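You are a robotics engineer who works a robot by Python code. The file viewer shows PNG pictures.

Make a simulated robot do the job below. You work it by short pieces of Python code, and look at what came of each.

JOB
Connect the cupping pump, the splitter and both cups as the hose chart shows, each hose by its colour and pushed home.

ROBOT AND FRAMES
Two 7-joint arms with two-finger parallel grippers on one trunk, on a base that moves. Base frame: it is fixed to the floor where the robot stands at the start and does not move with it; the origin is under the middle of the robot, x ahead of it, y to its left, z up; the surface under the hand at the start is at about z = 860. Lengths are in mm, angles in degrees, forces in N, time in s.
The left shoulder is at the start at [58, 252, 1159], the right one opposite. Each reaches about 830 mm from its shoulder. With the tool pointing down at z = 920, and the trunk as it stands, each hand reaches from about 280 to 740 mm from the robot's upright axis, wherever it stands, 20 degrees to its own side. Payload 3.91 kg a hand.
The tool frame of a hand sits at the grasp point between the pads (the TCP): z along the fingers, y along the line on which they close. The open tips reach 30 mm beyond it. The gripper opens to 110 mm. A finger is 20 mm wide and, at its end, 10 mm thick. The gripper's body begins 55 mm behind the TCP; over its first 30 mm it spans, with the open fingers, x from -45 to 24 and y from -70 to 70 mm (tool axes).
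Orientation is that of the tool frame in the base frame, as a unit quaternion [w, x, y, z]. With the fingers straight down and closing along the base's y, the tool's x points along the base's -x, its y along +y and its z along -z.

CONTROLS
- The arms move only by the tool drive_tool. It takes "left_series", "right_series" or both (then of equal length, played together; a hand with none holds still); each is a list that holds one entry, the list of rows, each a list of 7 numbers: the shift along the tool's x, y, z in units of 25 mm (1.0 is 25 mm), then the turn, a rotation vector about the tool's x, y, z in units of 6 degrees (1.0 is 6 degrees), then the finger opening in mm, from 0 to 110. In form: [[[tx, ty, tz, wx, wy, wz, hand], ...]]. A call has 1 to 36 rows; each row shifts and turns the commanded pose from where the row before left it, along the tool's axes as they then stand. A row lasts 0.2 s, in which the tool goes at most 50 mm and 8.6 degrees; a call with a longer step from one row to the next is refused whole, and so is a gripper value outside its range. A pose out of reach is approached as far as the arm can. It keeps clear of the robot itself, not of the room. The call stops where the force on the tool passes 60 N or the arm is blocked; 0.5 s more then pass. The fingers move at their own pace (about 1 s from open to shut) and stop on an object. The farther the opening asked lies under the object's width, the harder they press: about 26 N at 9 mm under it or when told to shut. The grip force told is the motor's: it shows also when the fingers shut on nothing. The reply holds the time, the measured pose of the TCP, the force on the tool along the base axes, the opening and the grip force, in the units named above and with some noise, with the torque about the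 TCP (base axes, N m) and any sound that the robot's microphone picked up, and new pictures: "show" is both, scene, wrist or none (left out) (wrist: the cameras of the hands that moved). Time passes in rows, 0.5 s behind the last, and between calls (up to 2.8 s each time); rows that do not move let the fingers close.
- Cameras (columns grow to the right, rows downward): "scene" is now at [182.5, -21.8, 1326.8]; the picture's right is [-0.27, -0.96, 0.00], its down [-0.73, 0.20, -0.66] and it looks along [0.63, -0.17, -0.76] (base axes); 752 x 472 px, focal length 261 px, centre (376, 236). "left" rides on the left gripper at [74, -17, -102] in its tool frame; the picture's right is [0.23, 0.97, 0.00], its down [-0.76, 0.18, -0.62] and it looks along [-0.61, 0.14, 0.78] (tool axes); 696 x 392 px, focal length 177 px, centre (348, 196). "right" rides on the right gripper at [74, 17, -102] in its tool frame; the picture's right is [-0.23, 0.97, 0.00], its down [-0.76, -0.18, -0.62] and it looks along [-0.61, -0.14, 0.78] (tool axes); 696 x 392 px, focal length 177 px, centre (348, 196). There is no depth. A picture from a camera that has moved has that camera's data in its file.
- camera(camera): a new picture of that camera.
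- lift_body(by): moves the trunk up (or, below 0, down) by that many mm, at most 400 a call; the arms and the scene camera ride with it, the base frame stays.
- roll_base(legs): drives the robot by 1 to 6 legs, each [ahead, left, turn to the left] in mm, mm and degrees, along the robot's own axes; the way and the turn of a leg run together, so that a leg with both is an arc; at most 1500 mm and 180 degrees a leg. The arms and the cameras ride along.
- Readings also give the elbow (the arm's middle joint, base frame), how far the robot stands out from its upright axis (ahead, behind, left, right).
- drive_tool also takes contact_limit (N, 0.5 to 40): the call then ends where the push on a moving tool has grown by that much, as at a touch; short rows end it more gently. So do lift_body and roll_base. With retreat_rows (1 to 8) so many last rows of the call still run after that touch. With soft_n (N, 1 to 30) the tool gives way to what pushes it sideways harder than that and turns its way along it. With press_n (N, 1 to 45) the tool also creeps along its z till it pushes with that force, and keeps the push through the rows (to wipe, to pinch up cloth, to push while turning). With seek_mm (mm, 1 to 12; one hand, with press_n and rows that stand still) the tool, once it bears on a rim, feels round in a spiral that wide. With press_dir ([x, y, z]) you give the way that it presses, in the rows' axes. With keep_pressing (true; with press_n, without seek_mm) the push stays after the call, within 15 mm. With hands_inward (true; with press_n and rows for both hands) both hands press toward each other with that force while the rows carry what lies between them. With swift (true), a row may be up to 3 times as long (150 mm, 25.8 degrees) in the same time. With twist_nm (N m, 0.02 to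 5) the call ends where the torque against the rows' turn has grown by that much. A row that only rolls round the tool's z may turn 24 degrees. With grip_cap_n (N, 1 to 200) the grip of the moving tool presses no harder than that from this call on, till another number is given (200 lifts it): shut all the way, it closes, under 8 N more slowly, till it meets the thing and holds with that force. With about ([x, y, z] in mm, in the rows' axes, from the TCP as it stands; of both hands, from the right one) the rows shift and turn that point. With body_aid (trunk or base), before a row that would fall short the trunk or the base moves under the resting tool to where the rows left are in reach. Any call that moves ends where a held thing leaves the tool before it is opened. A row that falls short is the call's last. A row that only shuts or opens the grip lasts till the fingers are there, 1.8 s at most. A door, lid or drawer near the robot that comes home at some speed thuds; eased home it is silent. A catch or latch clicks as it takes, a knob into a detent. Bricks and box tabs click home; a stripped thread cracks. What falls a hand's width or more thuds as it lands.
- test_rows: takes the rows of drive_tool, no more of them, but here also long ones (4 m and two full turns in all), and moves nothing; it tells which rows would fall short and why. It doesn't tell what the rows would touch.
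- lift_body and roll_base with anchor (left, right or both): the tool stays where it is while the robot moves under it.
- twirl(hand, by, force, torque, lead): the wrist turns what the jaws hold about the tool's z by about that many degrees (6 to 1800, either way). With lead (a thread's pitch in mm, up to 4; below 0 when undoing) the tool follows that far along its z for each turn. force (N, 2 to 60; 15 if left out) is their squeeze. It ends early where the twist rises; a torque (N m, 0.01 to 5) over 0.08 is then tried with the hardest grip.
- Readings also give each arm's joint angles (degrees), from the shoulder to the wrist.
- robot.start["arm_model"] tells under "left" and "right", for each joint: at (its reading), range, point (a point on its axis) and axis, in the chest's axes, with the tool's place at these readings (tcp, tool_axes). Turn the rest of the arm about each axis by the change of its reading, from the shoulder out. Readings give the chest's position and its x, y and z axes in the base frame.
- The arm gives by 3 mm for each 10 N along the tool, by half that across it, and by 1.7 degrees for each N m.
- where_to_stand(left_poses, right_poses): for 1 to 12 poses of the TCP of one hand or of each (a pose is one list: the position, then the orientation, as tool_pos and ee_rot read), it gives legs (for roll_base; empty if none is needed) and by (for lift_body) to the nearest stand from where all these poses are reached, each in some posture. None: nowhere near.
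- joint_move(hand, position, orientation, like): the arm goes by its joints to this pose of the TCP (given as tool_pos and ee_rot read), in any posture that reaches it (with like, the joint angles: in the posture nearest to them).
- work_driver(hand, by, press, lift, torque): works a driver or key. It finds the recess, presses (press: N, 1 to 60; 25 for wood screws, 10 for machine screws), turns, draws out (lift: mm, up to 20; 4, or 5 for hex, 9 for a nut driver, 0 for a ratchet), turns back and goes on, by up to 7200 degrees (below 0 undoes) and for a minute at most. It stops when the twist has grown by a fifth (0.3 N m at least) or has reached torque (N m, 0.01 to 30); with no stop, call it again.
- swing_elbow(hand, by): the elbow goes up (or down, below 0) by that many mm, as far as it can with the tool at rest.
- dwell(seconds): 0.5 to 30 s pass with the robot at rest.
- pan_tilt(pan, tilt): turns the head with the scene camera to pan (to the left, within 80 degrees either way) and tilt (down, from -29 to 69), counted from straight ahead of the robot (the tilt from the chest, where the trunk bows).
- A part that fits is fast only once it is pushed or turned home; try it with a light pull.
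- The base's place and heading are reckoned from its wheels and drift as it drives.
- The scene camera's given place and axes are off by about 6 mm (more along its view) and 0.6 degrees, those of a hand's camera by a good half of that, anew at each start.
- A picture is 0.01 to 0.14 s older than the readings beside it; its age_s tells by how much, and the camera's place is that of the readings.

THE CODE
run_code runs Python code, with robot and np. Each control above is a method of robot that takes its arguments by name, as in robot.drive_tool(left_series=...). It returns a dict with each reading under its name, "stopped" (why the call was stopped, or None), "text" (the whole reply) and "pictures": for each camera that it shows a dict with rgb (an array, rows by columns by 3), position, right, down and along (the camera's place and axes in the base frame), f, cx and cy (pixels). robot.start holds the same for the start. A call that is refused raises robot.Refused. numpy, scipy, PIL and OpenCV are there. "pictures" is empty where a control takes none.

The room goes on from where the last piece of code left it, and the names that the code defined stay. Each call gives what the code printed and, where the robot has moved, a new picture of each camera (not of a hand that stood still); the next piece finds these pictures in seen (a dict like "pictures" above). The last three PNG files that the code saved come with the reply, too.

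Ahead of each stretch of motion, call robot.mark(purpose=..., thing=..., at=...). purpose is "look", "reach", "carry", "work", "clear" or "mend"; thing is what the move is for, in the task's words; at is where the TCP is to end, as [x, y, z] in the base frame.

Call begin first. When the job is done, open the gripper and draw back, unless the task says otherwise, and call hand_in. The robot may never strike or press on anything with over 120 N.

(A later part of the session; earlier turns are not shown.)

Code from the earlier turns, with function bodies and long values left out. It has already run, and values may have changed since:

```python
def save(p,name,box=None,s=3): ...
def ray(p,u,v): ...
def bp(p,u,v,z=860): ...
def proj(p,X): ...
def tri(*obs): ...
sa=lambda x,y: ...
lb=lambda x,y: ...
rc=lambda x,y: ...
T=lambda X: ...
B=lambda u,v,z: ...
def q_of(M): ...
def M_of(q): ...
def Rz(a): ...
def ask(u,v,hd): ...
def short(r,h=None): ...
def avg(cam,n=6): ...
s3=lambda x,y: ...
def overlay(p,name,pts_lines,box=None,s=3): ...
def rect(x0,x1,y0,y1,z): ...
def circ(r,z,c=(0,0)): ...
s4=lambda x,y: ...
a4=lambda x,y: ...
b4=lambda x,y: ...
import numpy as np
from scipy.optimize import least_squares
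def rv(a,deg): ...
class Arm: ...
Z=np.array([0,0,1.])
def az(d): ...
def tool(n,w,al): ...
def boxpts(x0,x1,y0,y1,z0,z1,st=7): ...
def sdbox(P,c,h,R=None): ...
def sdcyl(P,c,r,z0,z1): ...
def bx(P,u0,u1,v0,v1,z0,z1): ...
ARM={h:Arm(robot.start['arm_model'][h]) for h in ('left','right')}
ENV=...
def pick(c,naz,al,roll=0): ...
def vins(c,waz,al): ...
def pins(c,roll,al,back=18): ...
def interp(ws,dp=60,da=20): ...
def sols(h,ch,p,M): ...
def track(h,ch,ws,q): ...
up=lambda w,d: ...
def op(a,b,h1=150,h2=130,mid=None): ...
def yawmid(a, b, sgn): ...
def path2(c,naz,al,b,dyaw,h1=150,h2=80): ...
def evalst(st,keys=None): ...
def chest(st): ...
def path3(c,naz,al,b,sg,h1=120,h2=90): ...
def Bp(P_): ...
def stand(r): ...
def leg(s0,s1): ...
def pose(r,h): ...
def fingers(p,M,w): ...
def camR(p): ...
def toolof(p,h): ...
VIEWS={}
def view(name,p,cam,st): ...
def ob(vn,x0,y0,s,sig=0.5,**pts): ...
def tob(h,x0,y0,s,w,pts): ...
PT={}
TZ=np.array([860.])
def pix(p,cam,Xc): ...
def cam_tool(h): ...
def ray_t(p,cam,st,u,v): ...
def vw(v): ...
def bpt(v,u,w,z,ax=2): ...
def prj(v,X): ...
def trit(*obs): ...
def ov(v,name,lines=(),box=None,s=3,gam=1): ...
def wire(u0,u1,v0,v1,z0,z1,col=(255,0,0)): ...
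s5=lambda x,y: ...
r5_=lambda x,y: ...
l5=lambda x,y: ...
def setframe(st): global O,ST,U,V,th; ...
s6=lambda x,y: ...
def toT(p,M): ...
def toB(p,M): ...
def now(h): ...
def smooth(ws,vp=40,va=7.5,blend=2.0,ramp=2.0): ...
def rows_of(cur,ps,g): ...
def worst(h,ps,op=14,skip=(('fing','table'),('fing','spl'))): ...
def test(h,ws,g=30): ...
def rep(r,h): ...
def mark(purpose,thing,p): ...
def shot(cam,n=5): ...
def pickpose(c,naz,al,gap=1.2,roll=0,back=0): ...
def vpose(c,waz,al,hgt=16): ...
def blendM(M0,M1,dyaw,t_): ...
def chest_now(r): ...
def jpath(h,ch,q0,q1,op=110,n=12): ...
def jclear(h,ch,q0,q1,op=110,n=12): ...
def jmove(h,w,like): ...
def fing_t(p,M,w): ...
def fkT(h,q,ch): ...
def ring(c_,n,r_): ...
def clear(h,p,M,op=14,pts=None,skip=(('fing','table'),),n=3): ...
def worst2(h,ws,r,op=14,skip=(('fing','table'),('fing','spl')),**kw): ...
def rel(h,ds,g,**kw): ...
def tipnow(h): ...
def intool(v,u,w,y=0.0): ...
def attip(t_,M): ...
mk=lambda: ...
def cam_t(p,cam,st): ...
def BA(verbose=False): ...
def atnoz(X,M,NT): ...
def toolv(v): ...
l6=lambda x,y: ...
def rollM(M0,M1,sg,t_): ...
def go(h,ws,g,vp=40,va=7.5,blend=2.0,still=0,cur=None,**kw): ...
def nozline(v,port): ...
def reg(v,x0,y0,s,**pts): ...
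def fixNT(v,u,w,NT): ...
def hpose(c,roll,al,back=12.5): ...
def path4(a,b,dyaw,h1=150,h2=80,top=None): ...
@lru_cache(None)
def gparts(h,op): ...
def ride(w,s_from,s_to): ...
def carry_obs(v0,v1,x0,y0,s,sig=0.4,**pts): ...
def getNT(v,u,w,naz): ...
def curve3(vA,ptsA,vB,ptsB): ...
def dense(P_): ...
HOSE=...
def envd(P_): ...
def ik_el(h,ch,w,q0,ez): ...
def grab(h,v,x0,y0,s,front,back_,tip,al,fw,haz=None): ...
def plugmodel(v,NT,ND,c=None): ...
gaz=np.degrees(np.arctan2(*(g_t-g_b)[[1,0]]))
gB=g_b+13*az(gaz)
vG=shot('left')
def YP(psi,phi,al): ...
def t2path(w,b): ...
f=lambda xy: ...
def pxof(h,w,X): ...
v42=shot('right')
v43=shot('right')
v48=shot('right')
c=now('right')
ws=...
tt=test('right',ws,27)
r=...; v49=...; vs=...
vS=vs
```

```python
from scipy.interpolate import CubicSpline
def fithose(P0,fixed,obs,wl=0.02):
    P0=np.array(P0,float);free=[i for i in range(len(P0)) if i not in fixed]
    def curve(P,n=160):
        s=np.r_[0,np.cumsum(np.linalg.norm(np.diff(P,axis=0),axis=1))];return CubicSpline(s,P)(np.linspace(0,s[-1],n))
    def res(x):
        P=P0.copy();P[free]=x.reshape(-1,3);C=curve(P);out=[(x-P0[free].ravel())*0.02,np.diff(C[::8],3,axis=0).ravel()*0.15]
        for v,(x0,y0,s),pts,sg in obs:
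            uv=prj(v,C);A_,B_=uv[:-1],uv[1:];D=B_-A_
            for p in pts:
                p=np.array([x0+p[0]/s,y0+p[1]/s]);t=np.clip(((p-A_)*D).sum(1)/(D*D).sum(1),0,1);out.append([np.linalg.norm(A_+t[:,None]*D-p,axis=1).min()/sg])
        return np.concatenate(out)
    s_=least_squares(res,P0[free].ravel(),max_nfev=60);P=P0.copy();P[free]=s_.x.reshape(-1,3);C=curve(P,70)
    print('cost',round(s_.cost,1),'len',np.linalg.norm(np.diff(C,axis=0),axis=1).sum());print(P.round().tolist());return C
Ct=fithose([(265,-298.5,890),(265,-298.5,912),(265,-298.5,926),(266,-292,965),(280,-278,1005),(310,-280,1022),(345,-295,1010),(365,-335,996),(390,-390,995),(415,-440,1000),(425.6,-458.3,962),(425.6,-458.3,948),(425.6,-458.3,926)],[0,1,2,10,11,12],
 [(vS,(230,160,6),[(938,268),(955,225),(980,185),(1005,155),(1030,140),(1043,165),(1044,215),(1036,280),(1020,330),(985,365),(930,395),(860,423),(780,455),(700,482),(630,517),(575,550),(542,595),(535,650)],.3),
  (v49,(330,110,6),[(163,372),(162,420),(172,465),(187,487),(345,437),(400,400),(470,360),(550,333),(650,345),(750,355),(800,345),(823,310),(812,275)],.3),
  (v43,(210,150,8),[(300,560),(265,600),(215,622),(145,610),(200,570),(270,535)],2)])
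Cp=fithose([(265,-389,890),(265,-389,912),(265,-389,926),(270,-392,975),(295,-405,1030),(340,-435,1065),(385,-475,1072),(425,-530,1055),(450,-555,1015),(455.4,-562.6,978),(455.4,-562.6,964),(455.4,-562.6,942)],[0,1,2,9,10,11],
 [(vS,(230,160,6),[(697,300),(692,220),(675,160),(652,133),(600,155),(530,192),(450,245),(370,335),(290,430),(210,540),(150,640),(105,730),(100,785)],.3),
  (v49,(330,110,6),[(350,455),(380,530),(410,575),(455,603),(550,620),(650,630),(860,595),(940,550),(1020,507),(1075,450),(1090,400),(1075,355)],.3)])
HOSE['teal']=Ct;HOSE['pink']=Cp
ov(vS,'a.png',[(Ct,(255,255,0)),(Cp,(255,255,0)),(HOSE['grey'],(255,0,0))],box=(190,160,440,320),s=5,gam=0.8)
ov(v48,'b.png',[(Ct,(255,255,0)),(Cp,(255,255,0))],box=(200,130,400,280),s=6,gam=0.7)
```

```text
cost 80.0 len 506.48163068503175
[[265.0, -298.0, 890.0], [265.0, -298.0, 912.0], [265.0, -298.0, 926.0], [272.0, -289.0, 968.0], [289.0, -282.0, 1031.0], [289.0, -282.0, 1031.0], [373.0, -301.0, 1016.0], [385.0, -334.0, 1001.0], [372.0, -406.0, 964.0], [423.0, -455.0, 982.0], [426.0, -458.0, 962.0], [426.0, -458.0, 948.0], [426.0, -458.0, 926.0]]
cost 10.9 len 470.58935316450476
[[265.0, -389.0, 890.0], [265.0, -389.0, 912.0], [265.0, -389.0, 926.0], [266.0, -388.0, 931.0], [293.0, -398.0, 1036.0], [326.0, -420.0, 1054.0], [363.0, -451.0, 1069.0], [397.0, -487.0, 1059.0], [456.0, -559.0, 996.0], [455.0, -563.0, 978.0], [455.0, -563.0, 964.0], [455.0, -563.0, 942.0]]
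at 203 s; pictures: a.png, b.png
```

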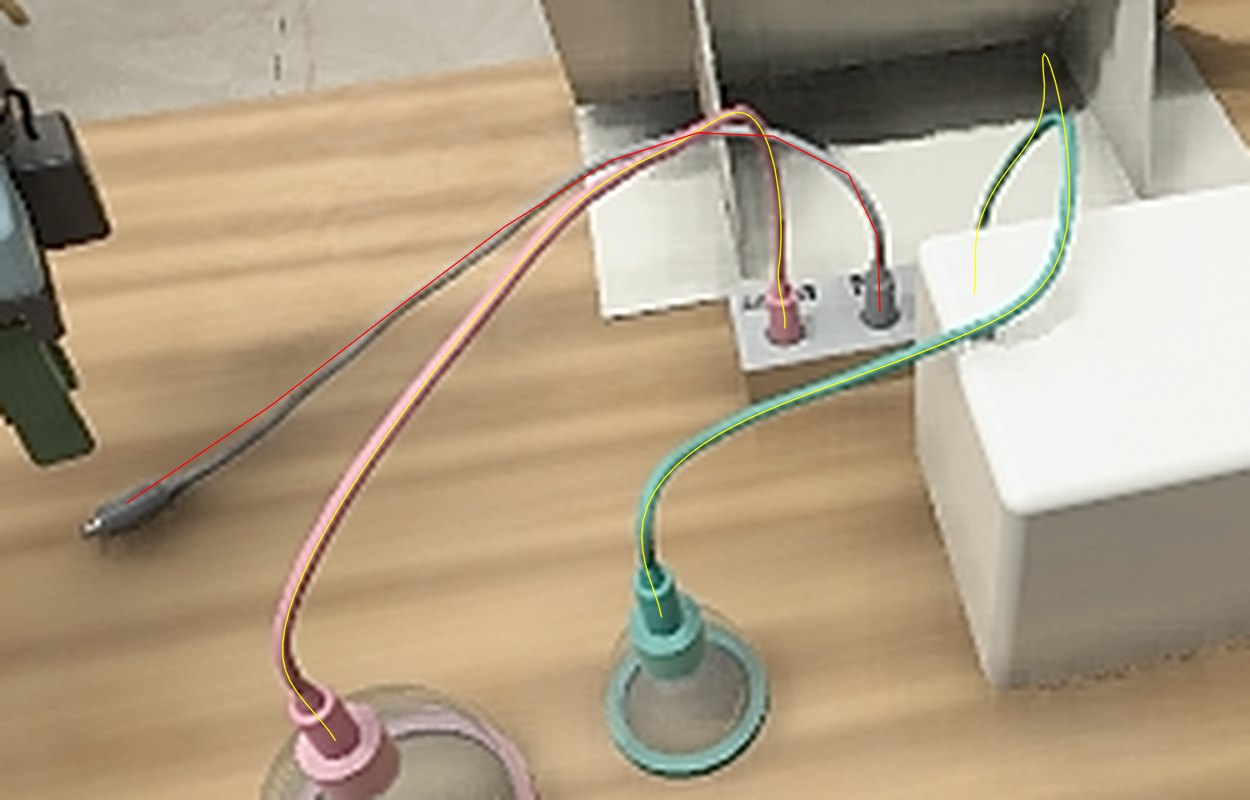

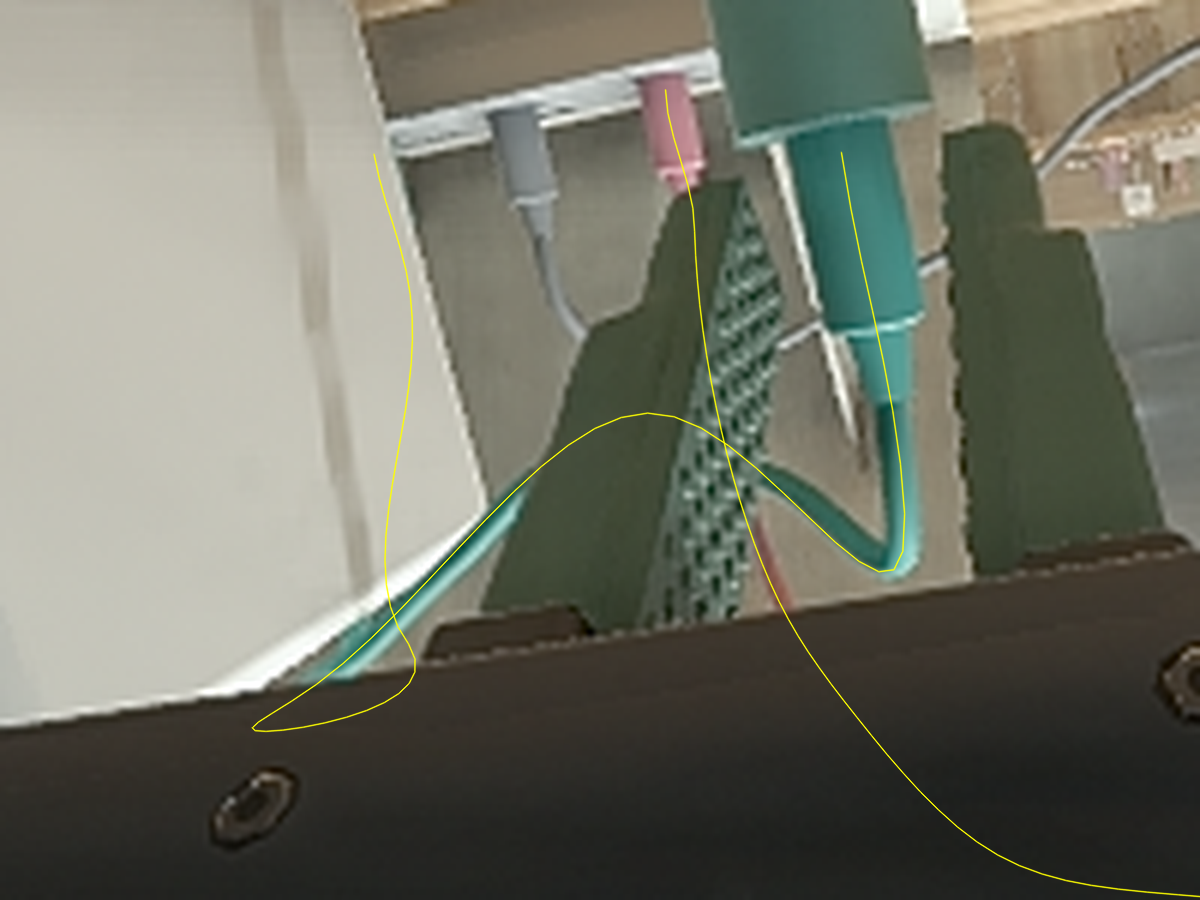

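```python
ov('L_9','a.png',[(PT['SUC'],(255,0,0)),(PT['AIR'],(255,0,0))],box=(230,70,400,240),s=6,gam=0.7)
ov('L_7','b.png',[(PT['SUC'],(255,0,0)),(PT['AIR'],(255,0,0))],box=(240,20,410,190),s=6,gam=0.7)
ov('L0','c.png',[(PT['SUC'],(255,0,0)),(PT['AIR'],(255,0,0))],box=(150,110,270,230),s=8,gam=0.7)
print({k:np.round(v,1).tolist() for k,v in PT.items()})
```

```text
{'BODY': [265.5, -388.7, 887.2], 'FACE': [265.6, -298.3, 887.0], 'IN': [265.5, -343.5, 887.1], 'cBL': [38.4, -112.3, 865.6], 'cBR': [40.2, -472.3, 861.3], 'cFL': [210.4, -112.5, 862.2], 'cFR': [210.9, -472.5, 861.6], 'cTL': [169.3, -111.7, 1089.7], 'cTR': [170.1, -473.4, 1089.3], 'g1': [201.5, -400.9, 868.0], 'g2': [203.6, -190.6, 870.1], 'gA': [332.4, -396.7, 867.6], 'gB': [348.2, -840.8, 867.4], 'large': [455.4, -562.5, 939.3], 'pA': [520.2, -655.8, 868.8], 'pB': [520.5, -210.3, 868.2], 's1': [282.9, -411.1, 886.8], 's2': [233.8, -411.2, 886.9], 'small': [425.6, -458.3, 923.3], 't00': [-15.2, -0.0, 858.6], 't10': [542.0, 0.0, 858.2], 'tA': [470.8, -73.3, 867.0], 'AIR': [323.5, -292.0, 894.2], 'SUC': [323.9, -195.7, 894.3], 's3': [282.8, -277.2, 887.1], 's4': [234.7, -277.1, 887.0]}
at 203 s; pictures: a.png, b.png, c.png
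```

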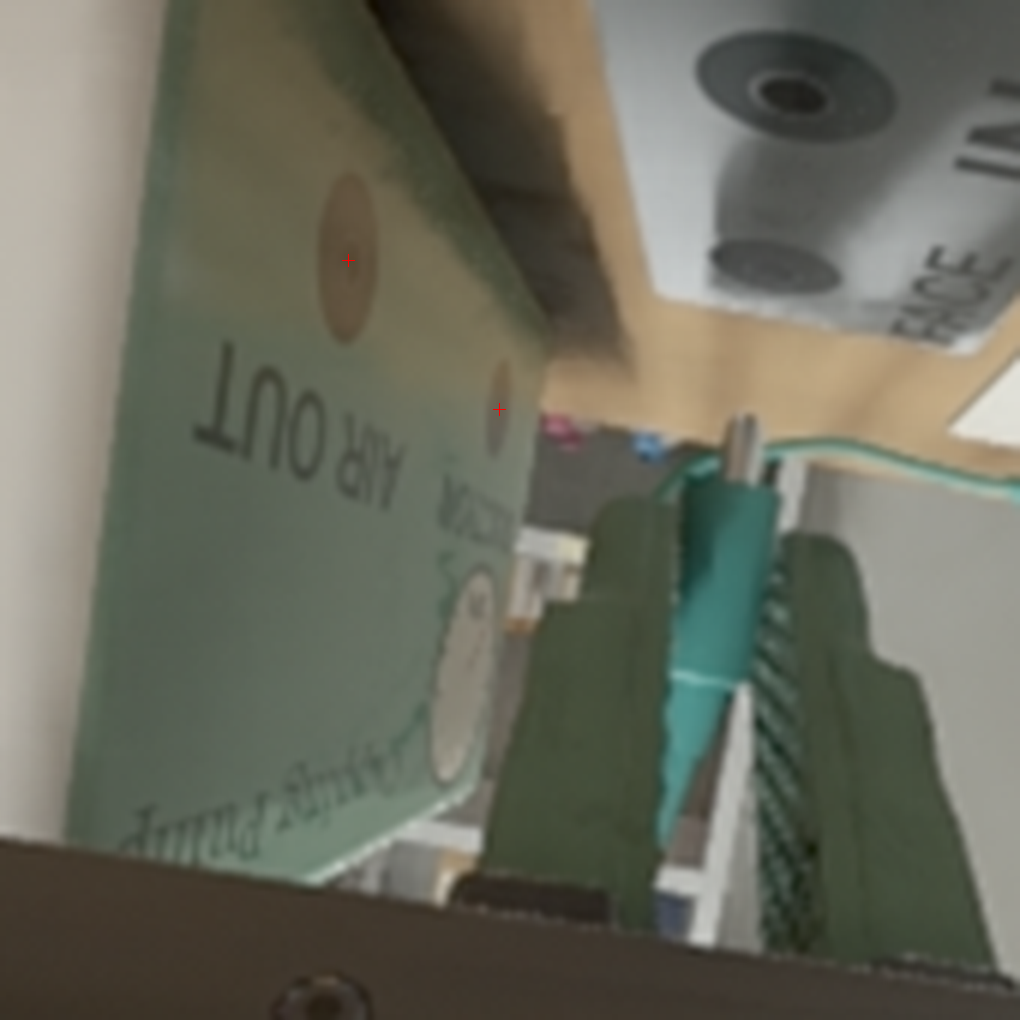

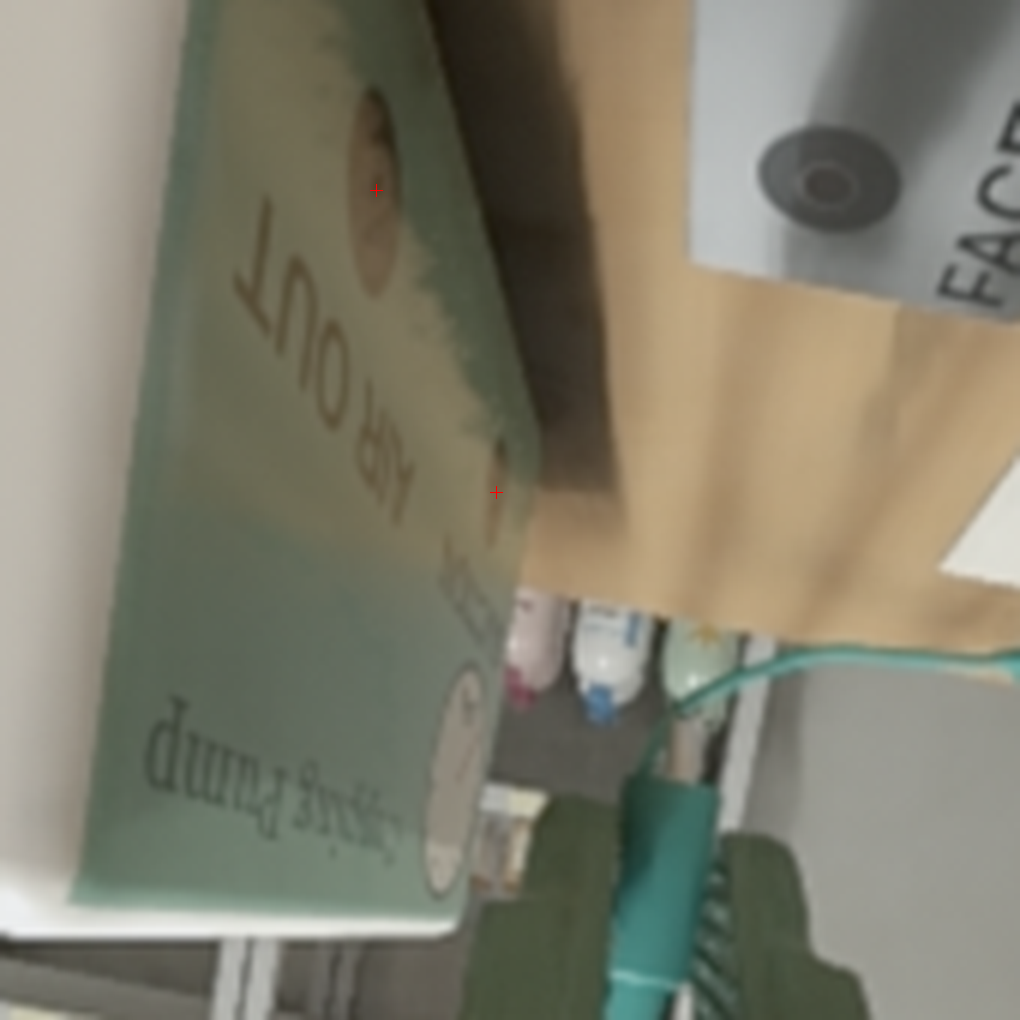

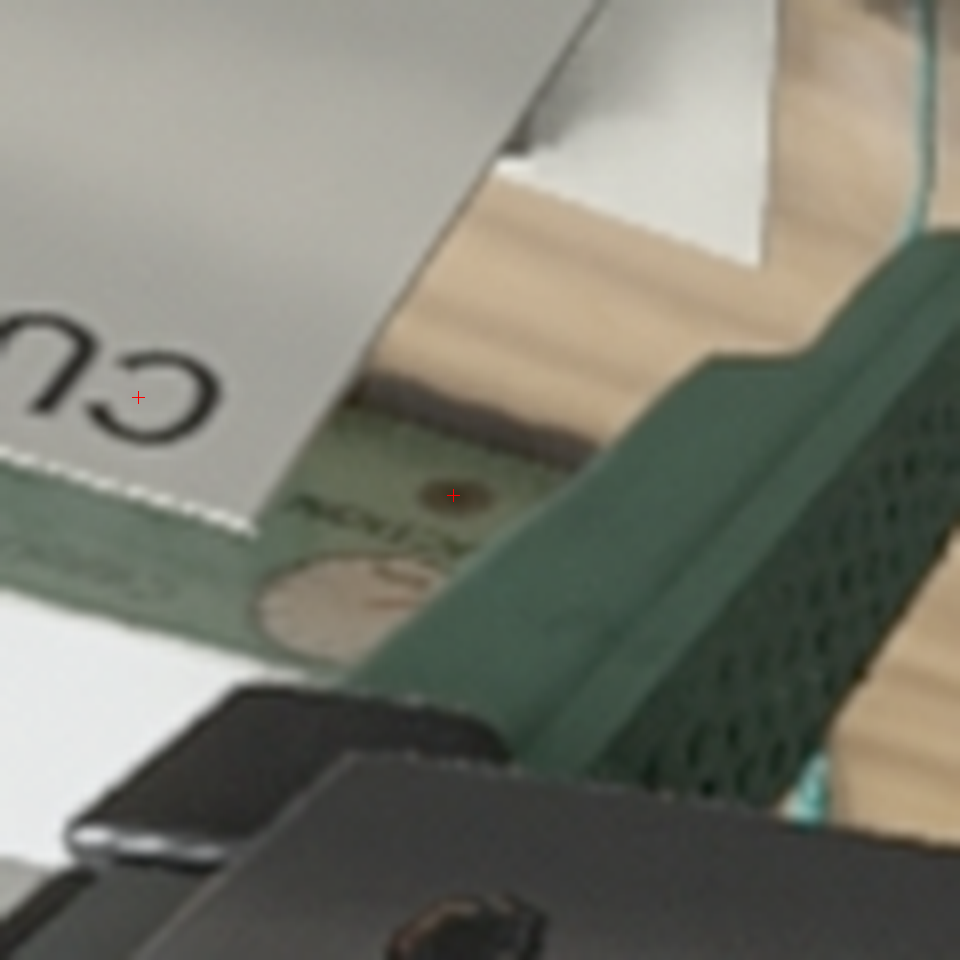

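```python
vG2=shot('left');print(toolv(vG2),toolv(vG),gB,gaz)
ov(vG2,'a.png',[],box=(310,110,390,190),s=12,gam=0.8)
ov(vS,'b.png',[],box=(195,245,245,280),s=22,gam=0.8)
ov(v42,'c.png',[],box=(425,115,475,150),s=22,gam=0.8)
```

```text
(array([ 281.35, -675.4 ,  961.07]), array([[ 0.3 , -0.95,  0.04],
       [-0.94, -0.31, -0.12],
       [ 0.12,  0.  , -0.99]])) (array([ 280.37, -675.23,  962.24]), array([[ 0.3 , -0.95,  0.03],
       [-0.94, -0.31, -0.12],
       [ 0.12,  0.  , -0.99]])) [ 281.9  -678.73  869.73] -72.2681928537405
at 203 s; pictures: a.png, b.png, c.png
```

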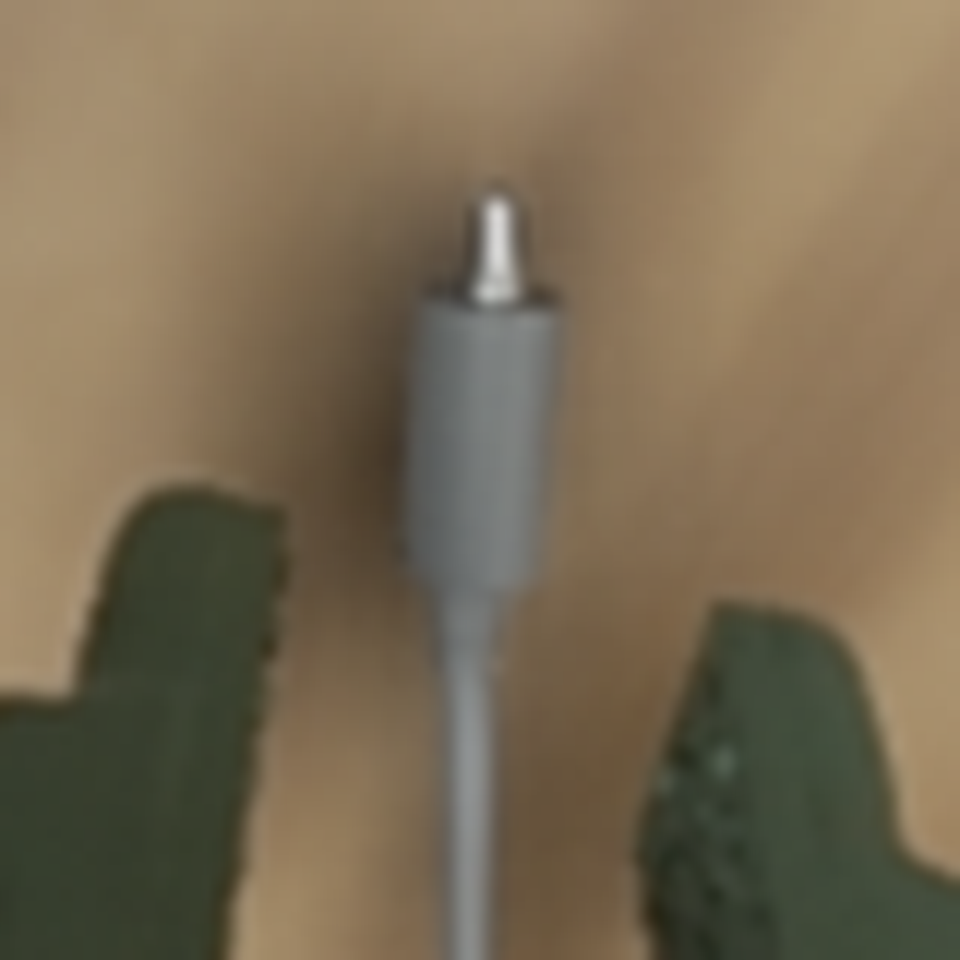

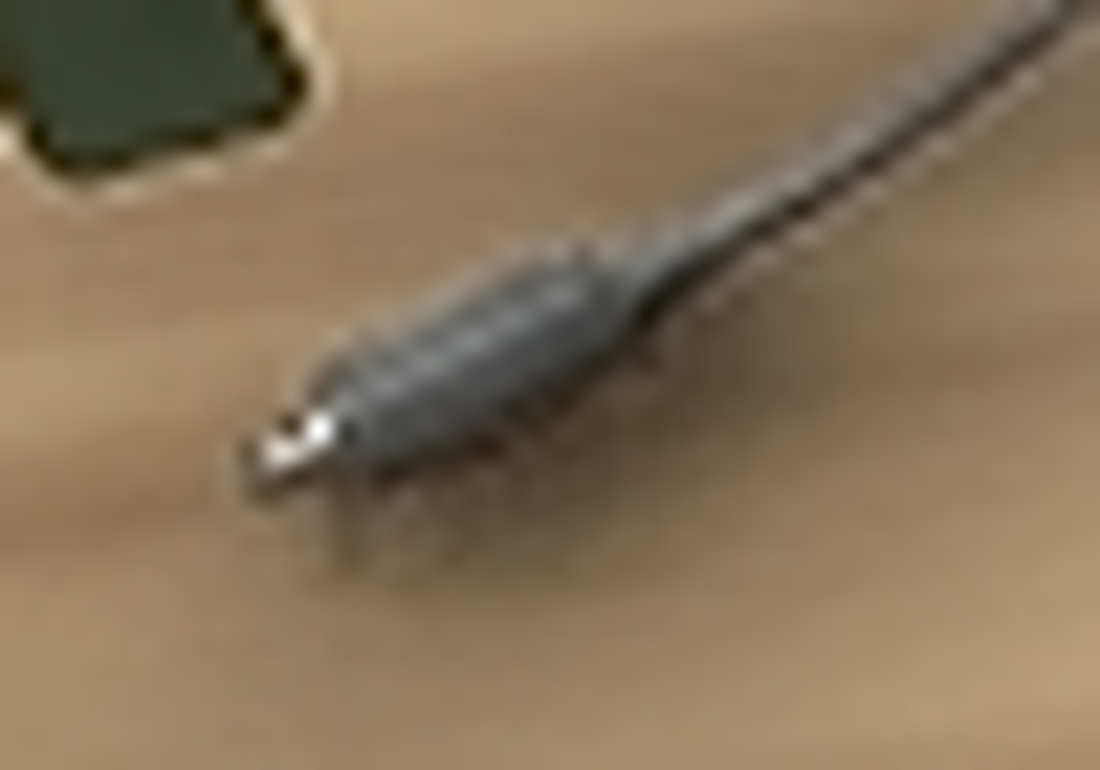

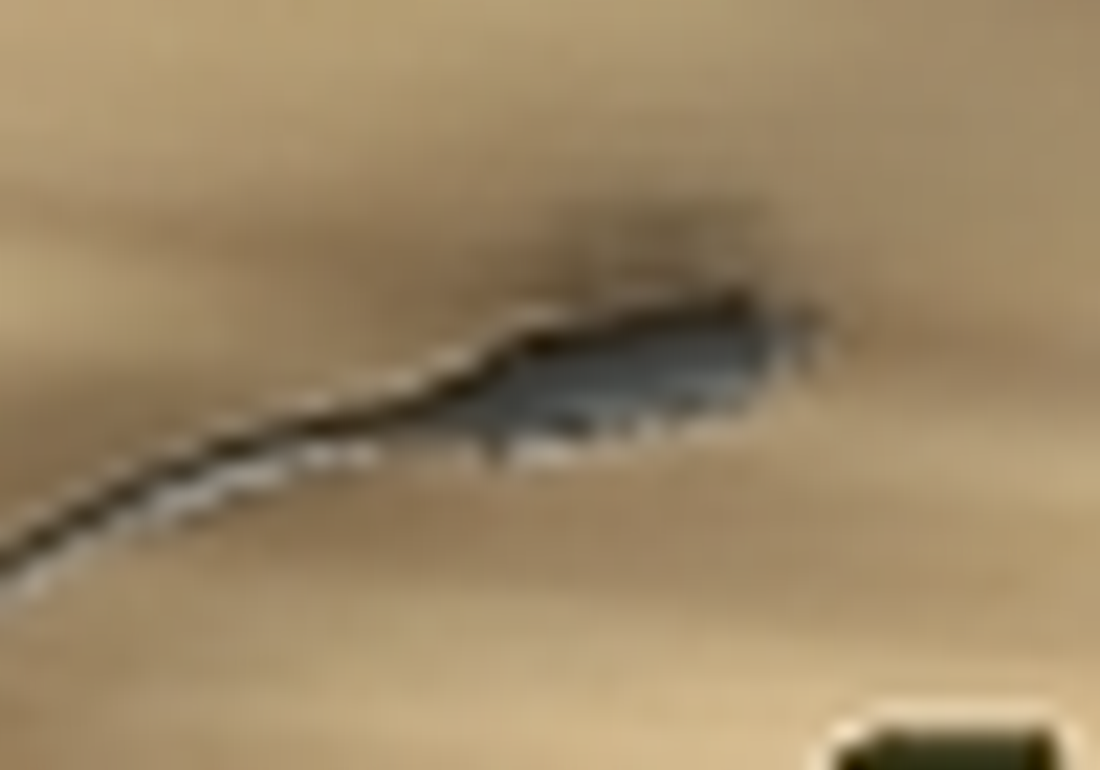

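```python
gob=[(vG2,(310,110,12),{9.7:(499,186),0:(492,299),-26:(474,577)},0.05),
     (vS,(195,245,22),{9.7:(255,468),0:(345,430),-26:(590,305),-38:(700,245)},1.5),
     (v42,(425,115,22),{9.7:(830,335),0:(745,352),-26:(520,395),-38:(405,420)},1.5)]
def gpose(x):
    n=az(x[2])*np.cos(np.radians(x[3]))-Z*np.sin(np.radians(x[3]));return np.array([x[0],x[1],TZ[0]+6.9*np.cos(np.radians(x[3]))]),n
def res_(x):
    F_,n=gpose(x);out=[]
    for i,(v,(x0,y0,s),pts,so) in enumerate(gob):
        off=x[4+2*i:6+2*i];out.append(off/so)
        for k,p in pts.items(): out.append((prj(v,F_+k*n)[0]+off-[x0+p[0]/s,y0+p[1]/s])/0.3)
    return np.concatenate(out)
s_=least_squares(res_,np.r_[286,-691,-72,7,np.zeros(6)]);print(s_.x,np.sqrt(np.diag(np.linalg.inv(s_.jac.T@s_.jac)))[:4],s_.fun.round(1))
gF,gN=gpose(s_.x);gC=gF-13*gN;gaz=s_.x[2];gtilt=s_.x[3];print(gC)
md=[(ring(gF,gN,7),(0,255,0)),(ring(gF-26*gN,gN,7),(0,255,0)),(ring(gF-38*gN,gN,2.7),(0,255,255)),(gF+9.7*gN,(255,255,0))]
ov(vG2,'a.png',md,box=(310,110,390,190),s=10,gam=0.8)
ov(vS,'b.png',md,box=(195,245,245,280),s=18,gam=0.8)
ov(v42,'c.png',md,box=(425,115,475,150),s=18,gam=0.8)
```

```text
[ 284.71 -690.21  -63.61    0.33   -0.     -0.     -0.2     0.61    0.46
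   -0.28] [0.2  0.2  0.69 0.99] [-0.  -0.   0.6  0.2  0.2  0.2 -0.7 -0.2 -0.1  0.4 -3.7  3.2 -1.7  0.8
  1.9 -1.8  3.5 -2.3  0.3 -0.2  0.8 -0.4  0.3 -0.3 -1.2  0.6  0.   0.2]
[ 278.93 -678.57  867.12]
at 203 s; pictures: a.png, b.png, c.png
```

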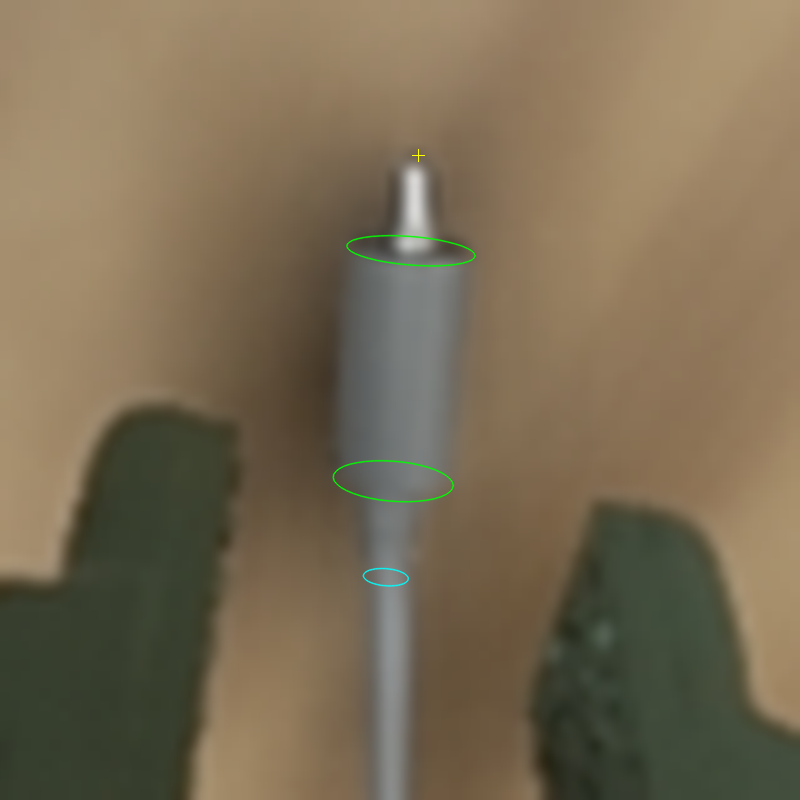

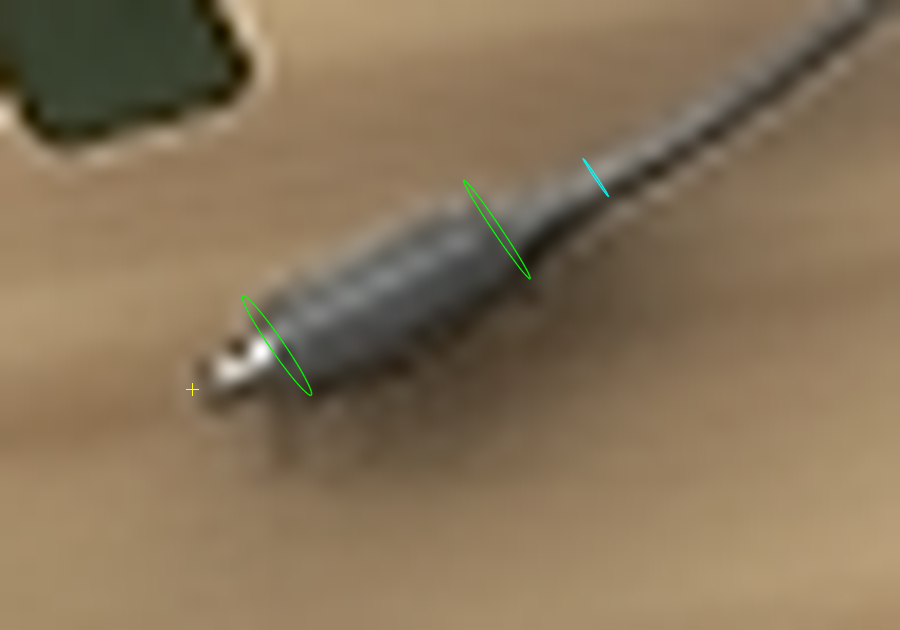

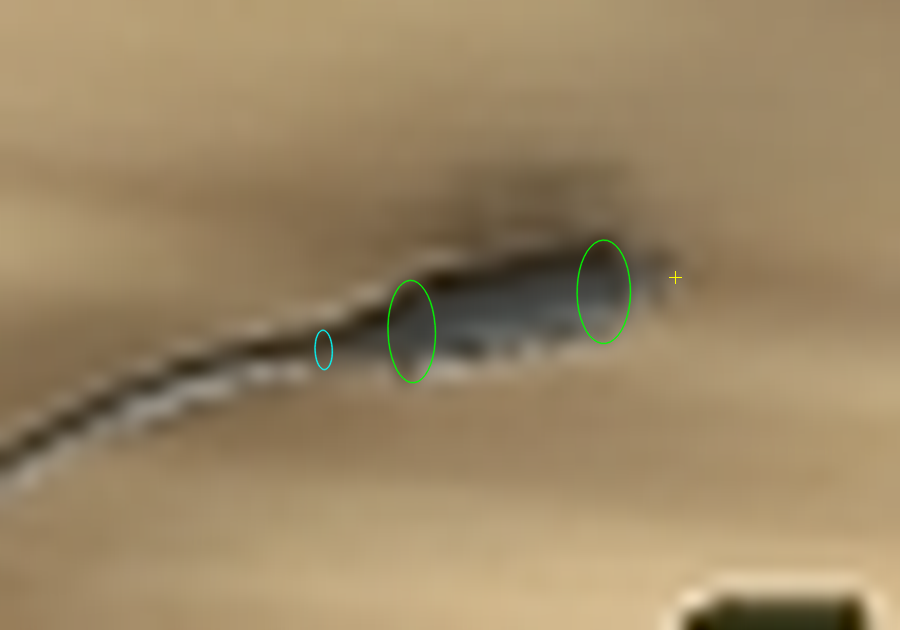

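```python
ov(vG,'a.png',md,box=(310,110,390,190),s=8,gam=0.8)
sA=stand(r);print(sA,chest(sA),chest_now(r))
qL=np.array(r['left_joint angles'])
def gplan(sB,al=76,roll=0):
    ag=pickpose(gC,gaz,al,gap=0,back=1.5)
    fin=hpose(PT['SUC'],roll,al,back=14.5)
    over=attip((252,-215,1120),YP(-22,0,al))       # after the base shift
    pre=ride(over,sB,sA)
    A_=[ag,up(ag,(0,3,15)),attip((285,-650,970),YP(-55,0,al)),attip((292,-580,1075),YP(-35,0,al)),pre]
    B_=[over,attip((238,-192,1040),YP(-8,0,al)),attip((272,-194,975),YP(0,-5,al)),up(fin,(-19,0,30)),up(fin,(-16,0,0)),fin]
    return A_,B_
for sB in[(830,-280,168),(830,-250,170),(840,-250,170),(850,-250,172),(857,-220,178),(857,-180,178),(840,-200,174),(820,-230,170)]:
    A_,B_=gplan(sB)
    m1,q1=track('left',chest(sA),[now('left')]+A_,qL)
    m2,q2=track('left',chest(sB),B_,q1[-1])
    print(sB,'pre',(A_[-1][0]+30*A_[-1][1][:,2]).round(),round(m1),round(m2),q1[-1].round(),q2[-1].round())
print(ARM['left'].rng)
```

```text
[ 858.96 -443.99  178.41] (array([ 819.98, -442.91, 1167.3 ]), array([[-0.91, -0.03, -0.42],
       [ 0.03, -1.  ,  0.01],
       [-0.42,  0.  ,  0.91]])) (array([ 820.1 , -442.67, 1166.8 ]), array([[-0.91, -0.03, -0.42],
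       [ 0.03, -1.  ,  0.01],
       [-0.42,  0.  ,  0.91]]))
(830, -280, 168) pre [ 279. -485. 1120.] 0 0 [ 133.   -4.  -95.   30.  112. -115.   27.] [110.  10. -92.  67. 100. -91.  69.]
(830, -250, 170) pre [ 282. -494. 1120.] 1 1 [ 134.   -1.  -96.   36.  113. -114.   28.] [111.  12. -93.  70. 100. -91.  68.]
(840, -250, 170) pre [ 272. -495. 1120.] 0 0 [ 133.   -5.  -99.   27.  113. -115.   22.] [110.  11. -92.  67. 100. -91.  66.]
(850, -250, 172) pre [ 261. -476. 1120.] -15 -16 [ 132.  -17. -108.    5.  117. -115.   10.] [ 132.  -17.  -98.    5.  107. -115.   10.]
(857, -220, 178) pre [ 254. -443. 1120.] -36 -35 [ 135.  -12. -103.   22.  118. -111.   15.] [ 134.  -12.  -98.   22.  112. -112.   16.]
(857, -180, 178) pre [ 254. -483. 1120.] -19 -18 [ 132.  -18. -106.    3.  113. -115.    2.] [ 132.  -18.  -98.    3.  105. -115.    2.]
(840, -200, 174) pre [ 274. -504. 1120.] 0 0 [ 133.   -3.  -97.   31.  112. -115.   20.] [111.  13. -93.  69. 100. -91.  62.]
(820, -230, 170) pre [ 295. -512. 1120.] 3 3 [ 135.    5.  -97.   47.  116. -112.   32.] [111.  16. -93.  76. 101. -90.  70.]
[[ -66.  170.]
 [ -23.  147.]
 [-147.  147.]
 [   2.  144.]
 [-164.  164.]
 [-115.  115.]
 [-172.  172.]]
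at 203 s; pictures: a.png
```

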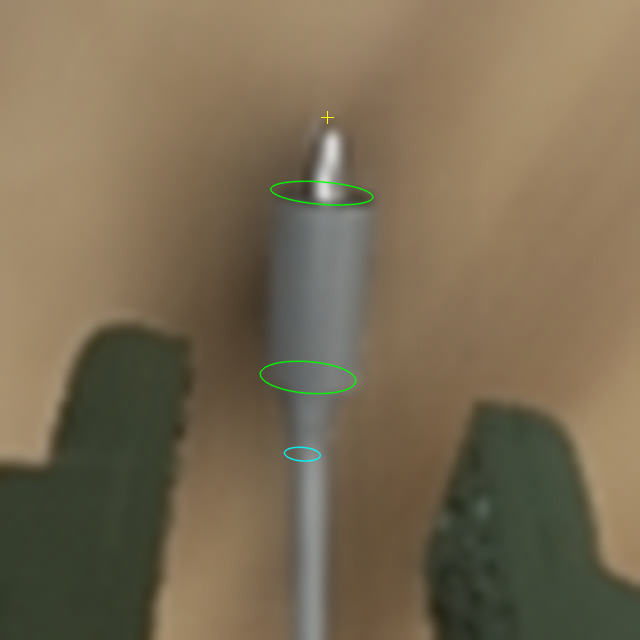

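```python
for k,(p,cam,st) in VIEWS.items():
    print(k,st,cam_t(p,cam,st)[0].round(),end=' | ')
ov(vS,'a.png',[],box=(100,280,640,472),s=2.6,gam=0.5)
ov('S4','b.png',[],s=2,gam=0.7)
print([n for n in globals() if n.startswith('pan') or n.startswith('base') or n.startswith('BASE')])
```

```text
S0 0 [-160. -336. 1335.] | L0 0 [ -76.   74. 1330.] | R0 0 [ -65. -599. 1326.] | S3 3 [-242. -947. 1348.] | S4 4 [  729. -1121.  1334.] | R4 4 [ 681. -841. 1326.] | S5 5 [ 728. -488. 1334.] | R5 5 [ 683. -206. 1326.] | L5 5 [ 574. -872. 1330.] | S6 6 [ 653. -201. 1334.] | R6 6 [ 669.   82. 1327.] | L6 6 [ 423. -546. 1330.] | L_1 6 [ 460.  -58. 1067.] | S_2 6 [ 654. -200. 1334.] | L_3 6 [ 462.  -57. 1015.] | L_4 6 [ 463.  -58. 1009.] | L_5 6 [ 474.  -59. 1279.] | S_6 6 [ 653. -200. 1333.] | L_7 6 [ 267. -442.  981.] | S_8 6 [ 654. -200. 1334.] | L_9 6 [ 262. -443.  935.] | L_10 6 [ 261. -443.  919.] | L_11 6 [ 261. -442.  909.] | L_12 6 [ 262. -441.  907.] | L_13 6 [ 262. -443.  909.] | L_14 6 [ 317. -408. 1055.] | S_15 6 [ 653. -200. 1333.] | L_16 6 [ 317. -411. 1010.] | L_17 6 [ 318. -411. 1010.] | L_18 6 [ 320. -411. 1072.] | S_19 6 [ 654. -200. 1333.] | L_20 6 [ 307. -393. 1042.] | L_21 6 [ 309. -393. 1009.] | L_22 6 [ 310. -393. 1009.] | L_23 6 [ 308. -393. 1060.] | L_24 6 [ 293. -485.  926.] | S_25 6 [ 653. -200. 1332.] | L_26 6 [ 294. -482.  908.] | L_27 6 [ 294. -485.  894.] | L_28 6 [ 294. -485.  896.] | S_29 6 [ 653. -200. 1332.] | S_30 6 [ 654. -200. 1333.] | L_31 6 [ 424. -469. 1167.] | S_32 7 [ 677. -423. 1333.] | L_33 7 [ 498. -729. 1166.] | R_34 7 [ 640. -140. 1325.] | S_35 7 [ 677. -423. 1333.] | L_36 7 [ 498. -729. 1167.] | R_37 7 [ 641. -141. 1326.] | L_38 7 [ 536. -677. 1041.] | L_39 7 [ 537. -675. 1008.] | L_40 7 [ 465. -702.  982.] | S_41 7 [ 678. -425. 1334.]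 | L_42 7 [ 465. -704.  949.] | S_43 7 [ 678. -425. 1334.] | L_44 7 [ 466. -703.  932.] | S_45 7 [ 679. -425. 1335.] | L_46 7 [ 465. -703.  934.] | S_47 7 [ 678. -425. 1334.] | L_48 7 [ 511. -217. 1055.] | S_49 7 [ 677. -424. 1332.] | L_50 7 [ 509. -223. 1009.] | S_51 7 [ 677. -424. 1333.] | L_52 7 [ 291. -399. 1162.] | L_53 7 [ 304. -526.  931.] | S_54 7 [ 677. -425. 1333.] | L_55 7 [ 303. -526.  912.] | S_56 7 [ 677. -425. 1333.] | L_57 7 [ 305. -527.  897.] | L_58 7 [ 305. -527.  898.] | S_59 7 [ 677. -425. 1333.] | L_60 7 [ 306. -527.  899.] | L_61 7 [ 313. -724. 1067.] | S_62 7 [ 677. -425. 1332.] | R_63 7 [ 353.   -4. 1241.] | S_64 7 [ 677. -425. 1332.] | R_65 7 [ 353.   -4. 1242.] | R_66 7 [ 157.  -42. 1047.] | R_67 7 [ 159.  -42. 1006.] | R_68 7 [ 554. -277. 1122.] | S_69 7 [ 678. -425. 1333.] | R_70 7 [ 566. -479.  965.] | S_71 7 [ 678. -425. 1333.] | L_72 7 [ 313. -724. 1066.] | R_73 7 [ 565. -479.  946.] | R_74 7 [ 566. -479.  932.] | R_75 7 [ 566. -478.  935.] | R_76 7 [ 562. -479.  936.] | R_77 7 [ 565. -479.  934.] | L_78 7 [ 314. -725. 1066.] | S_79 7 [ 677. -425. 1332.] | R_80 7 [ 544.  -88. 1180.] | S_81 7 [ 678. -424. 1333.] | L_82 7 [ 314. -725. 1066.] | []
at 203 s; pictures: a.png, b.png
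```

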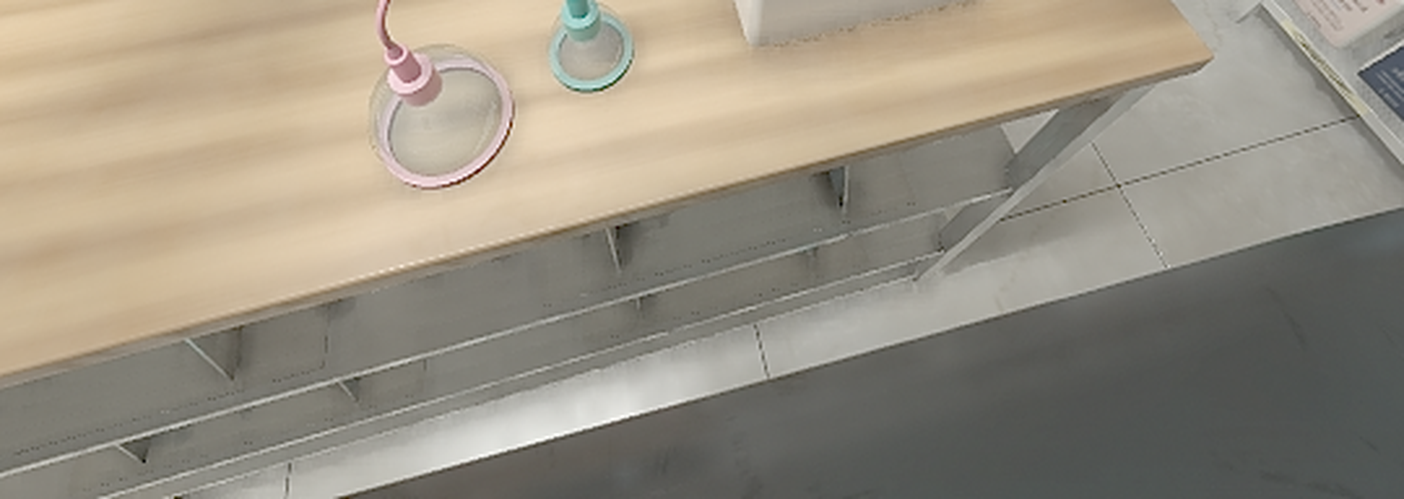

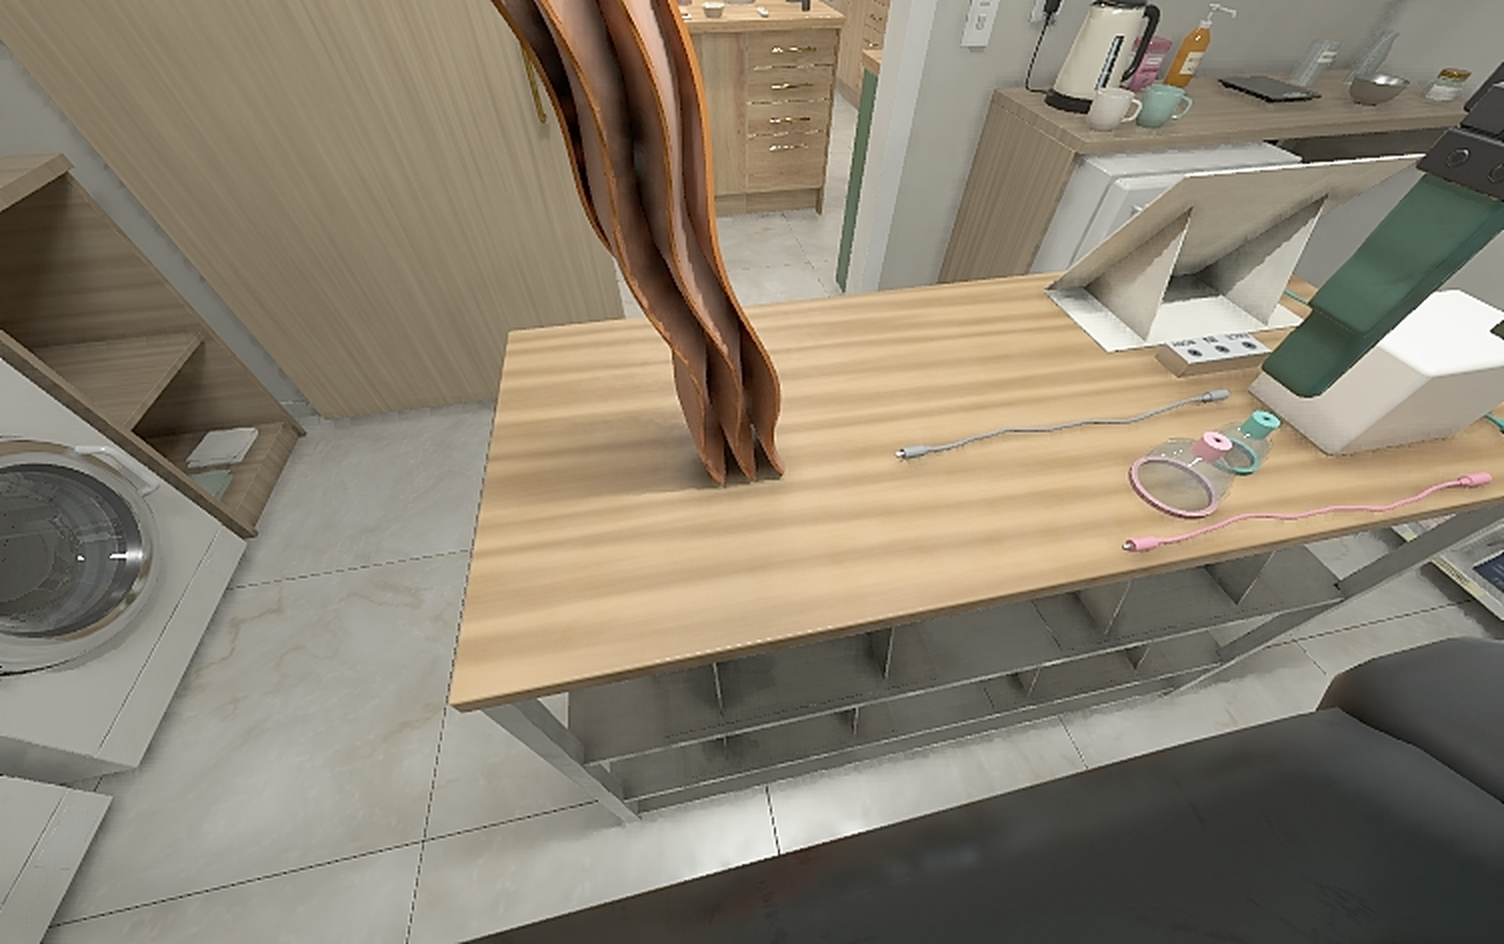

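```python
def gplan(sB,al=76,roll=0):
    ag=pickpose(gC,gaz,al,gap=0,back=1.5)
    fin=hpose(PT['SUC'],roll,al,back=14.5)
    over=attip((255,-225,1110),YP(-25,15,al))       # after the base shift
    pre=ride(over,sB,sA)
    A_=[ag,up(ag,(0,3,15)),attip((283,-650,980),YP(-48,4,al)),pre]
    B_=[over,attip((236,-194,1035),YP(-5,0,al)),attip((272,-194,975),YP(0,5,al)),up(fin,(-19,0,30)),up(fin,(-16,0,0)),fin]
    return A_,B_
for sB in[(830,-250,168),(830,-210,168),(830,-170,168),(830,-130,168),(835,-170,165),(825,-170,172),(820,-130,176)]:
    A_,B_=gplan(sB)
    m1,q1=track('left',chest(sA),[now('left')]+A_,qL)
    m2,q2=track('left',chest(sB),B_,q1[-1])
    print(sB,'pre',(A_[-1][0]+30*A_[-1][1][:,2]).round(),round(m1),round(m2),q1[-1].round(),q2[-1].round(),np.array(q2).min(0).round())
print(cam_t(*VIEWS['S_30'])[1][:,2],cam_t(*VIEWS[vS])[1][:,2])
print(bpt('S4',640/2,822/2,0),bpt('S4',1170/2,693/2,0),bpt(vS,100+918/2.6,280+280/2.6,0))
```

```text
(830, -250, 168) pre [ 289. -523. 1110.] 16 10 [134.  18. -92.  71. 106. -99.  41.] [111.  15. -93.  73. 101. -90.  70.] [ 111.    3.  -93.   41.  101. -105.   41.]
(830, -210, 168) pre [ 296. -563. 1110.] 16 11 [135.  24. -92.  77. 106. -99.  40.] [111.  22. -93.  80. 101. -90.  69.] [ 111.   11.  -95.   51.  101. -104.   41.]
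(830, -170, 168) pre [ 303. -602. 1110.] 15 12 [ 136.   30.  -93.   81.  106. -100.   39.] [111.  28. -94.  85. 101. -89.  68.] [ 111.   18.  -96.   59.  101. -103.   39.]
(830, -130, 168) pre [ 311. -641. 1110.] 15 12 [ 136.   36.  -93.   85.  106. -100.   37.] [112.  35. -94.  89. 100. -90.  66.] [ 112.   25.  -97.   64.  100. -103.   37.]
(835, -170, 165) pre [ 308. -632. 1110.] 15 12 [ 136.   35.  -93.   84.  106. -100.   40.] [111.  33. -94.  88. 100. -89.  69.] [ 111.   23.  -96.   63.  100. -103.   40.]
(825, -170, 172) pre [ 299. -562. 1110.] 16 11 [135.  24. -92.  77. 106. -99.  37.] [111.  22. -94.  81. 101. -90.  66.] [ 111.   11.  -95.   53.  101. -104.   37.]
(820, -130, 176) pre [ 298. -563. 1110.] 16 11 [135.  24. -92.  77. 106. -99.  33.] [112.  22. -95.  81. 101. -90.  63.] [ 112.   11.  -96.   53.  101. -104.   33.]
[-0.59  0.27 -0.76] [-0.63  0.16 -0.76]
[  530.45 -1317.79     0.  ] [525.76 -16.61   0.  ] [528.2  -25.49   0.  ]
at 203 s; pictures: none, as the robot has not moved
```

```python
mark('reach',"grey hose's free plug",pickpose(gC,gaz,76,gap=0,back=1.2)[0])
r,ag,naz=grab('left',vG2,310,110,12,(492,299),(474,577),(499,186),76,-1.2,haz=gaz)
v50=shot('left');vs=shot('scene');ov(v50,'a.png',[],box=(290,110,410,230),s=8,gam=0.8);ov(vs,'b.png',[],box=(185,225,255,285),s=16,gam=0.8);print(v50,tipnow('left'))
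```

```text
[ 284.79 -690.24  867.  ] [ 272.85 -666.92  867.  ] [ 289.22 -698.84  867.  ] -62.84077479463681 len 26.195126929303314
t 205.4 left stop: None tip [ 279.5 -677.   864.9] F [-0.5  0.9 -0.2] Mo [-0.03, -0.01, 0.03] w 26.5 gf 0.2 q [124.0, 25.3, -122.2, 73.7, 102.5, -79.1, -18.3] ["left joints allow a turn about the tool's z of: [150.0, -190.0]"]
t 206.9 left stop: stopped in row 5 (left hand): the force on the tool changed by as much as was asked; the commanded pose now lies on the row's line, as far along as the tool got tip [ 278.5 -677.   863.5] F [ 0.4 -0.  -0.4] Mo [-0.01, 0.02, -0.01] w 26.5 gf 0.4 q [123.7, 25.2, -122.1, 73.6, 102.3, -79.0, -18.3] ["left joints allow a turn about the tool's z of: [150.0, -190.0]", "stopped in row 5 (left hand): the force on the tool changed by as much as was asked; the commanded pose now lies on the row's line, as far along as the tool got"]
[ 278.   -677.1   861.53] expected z 862.4192189559967
t 207.6 left stop: None tip [ 278.5 -677.   863.5] F [ 0.3 -0.7  0.1] Mo [0.02, 0.0, 0.06] w 12.6 gf 26.3 q [123.7, 25.3, -122.1, 73.6, 102.3, -79.0, -18.3] ["left joints allow a turn about the tool's z of: [150.0, -190.0]"]
L_83 [ 278.1  -677.07  861.43]
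at 208 s; pictures: scene, left, a.png, b.png
```

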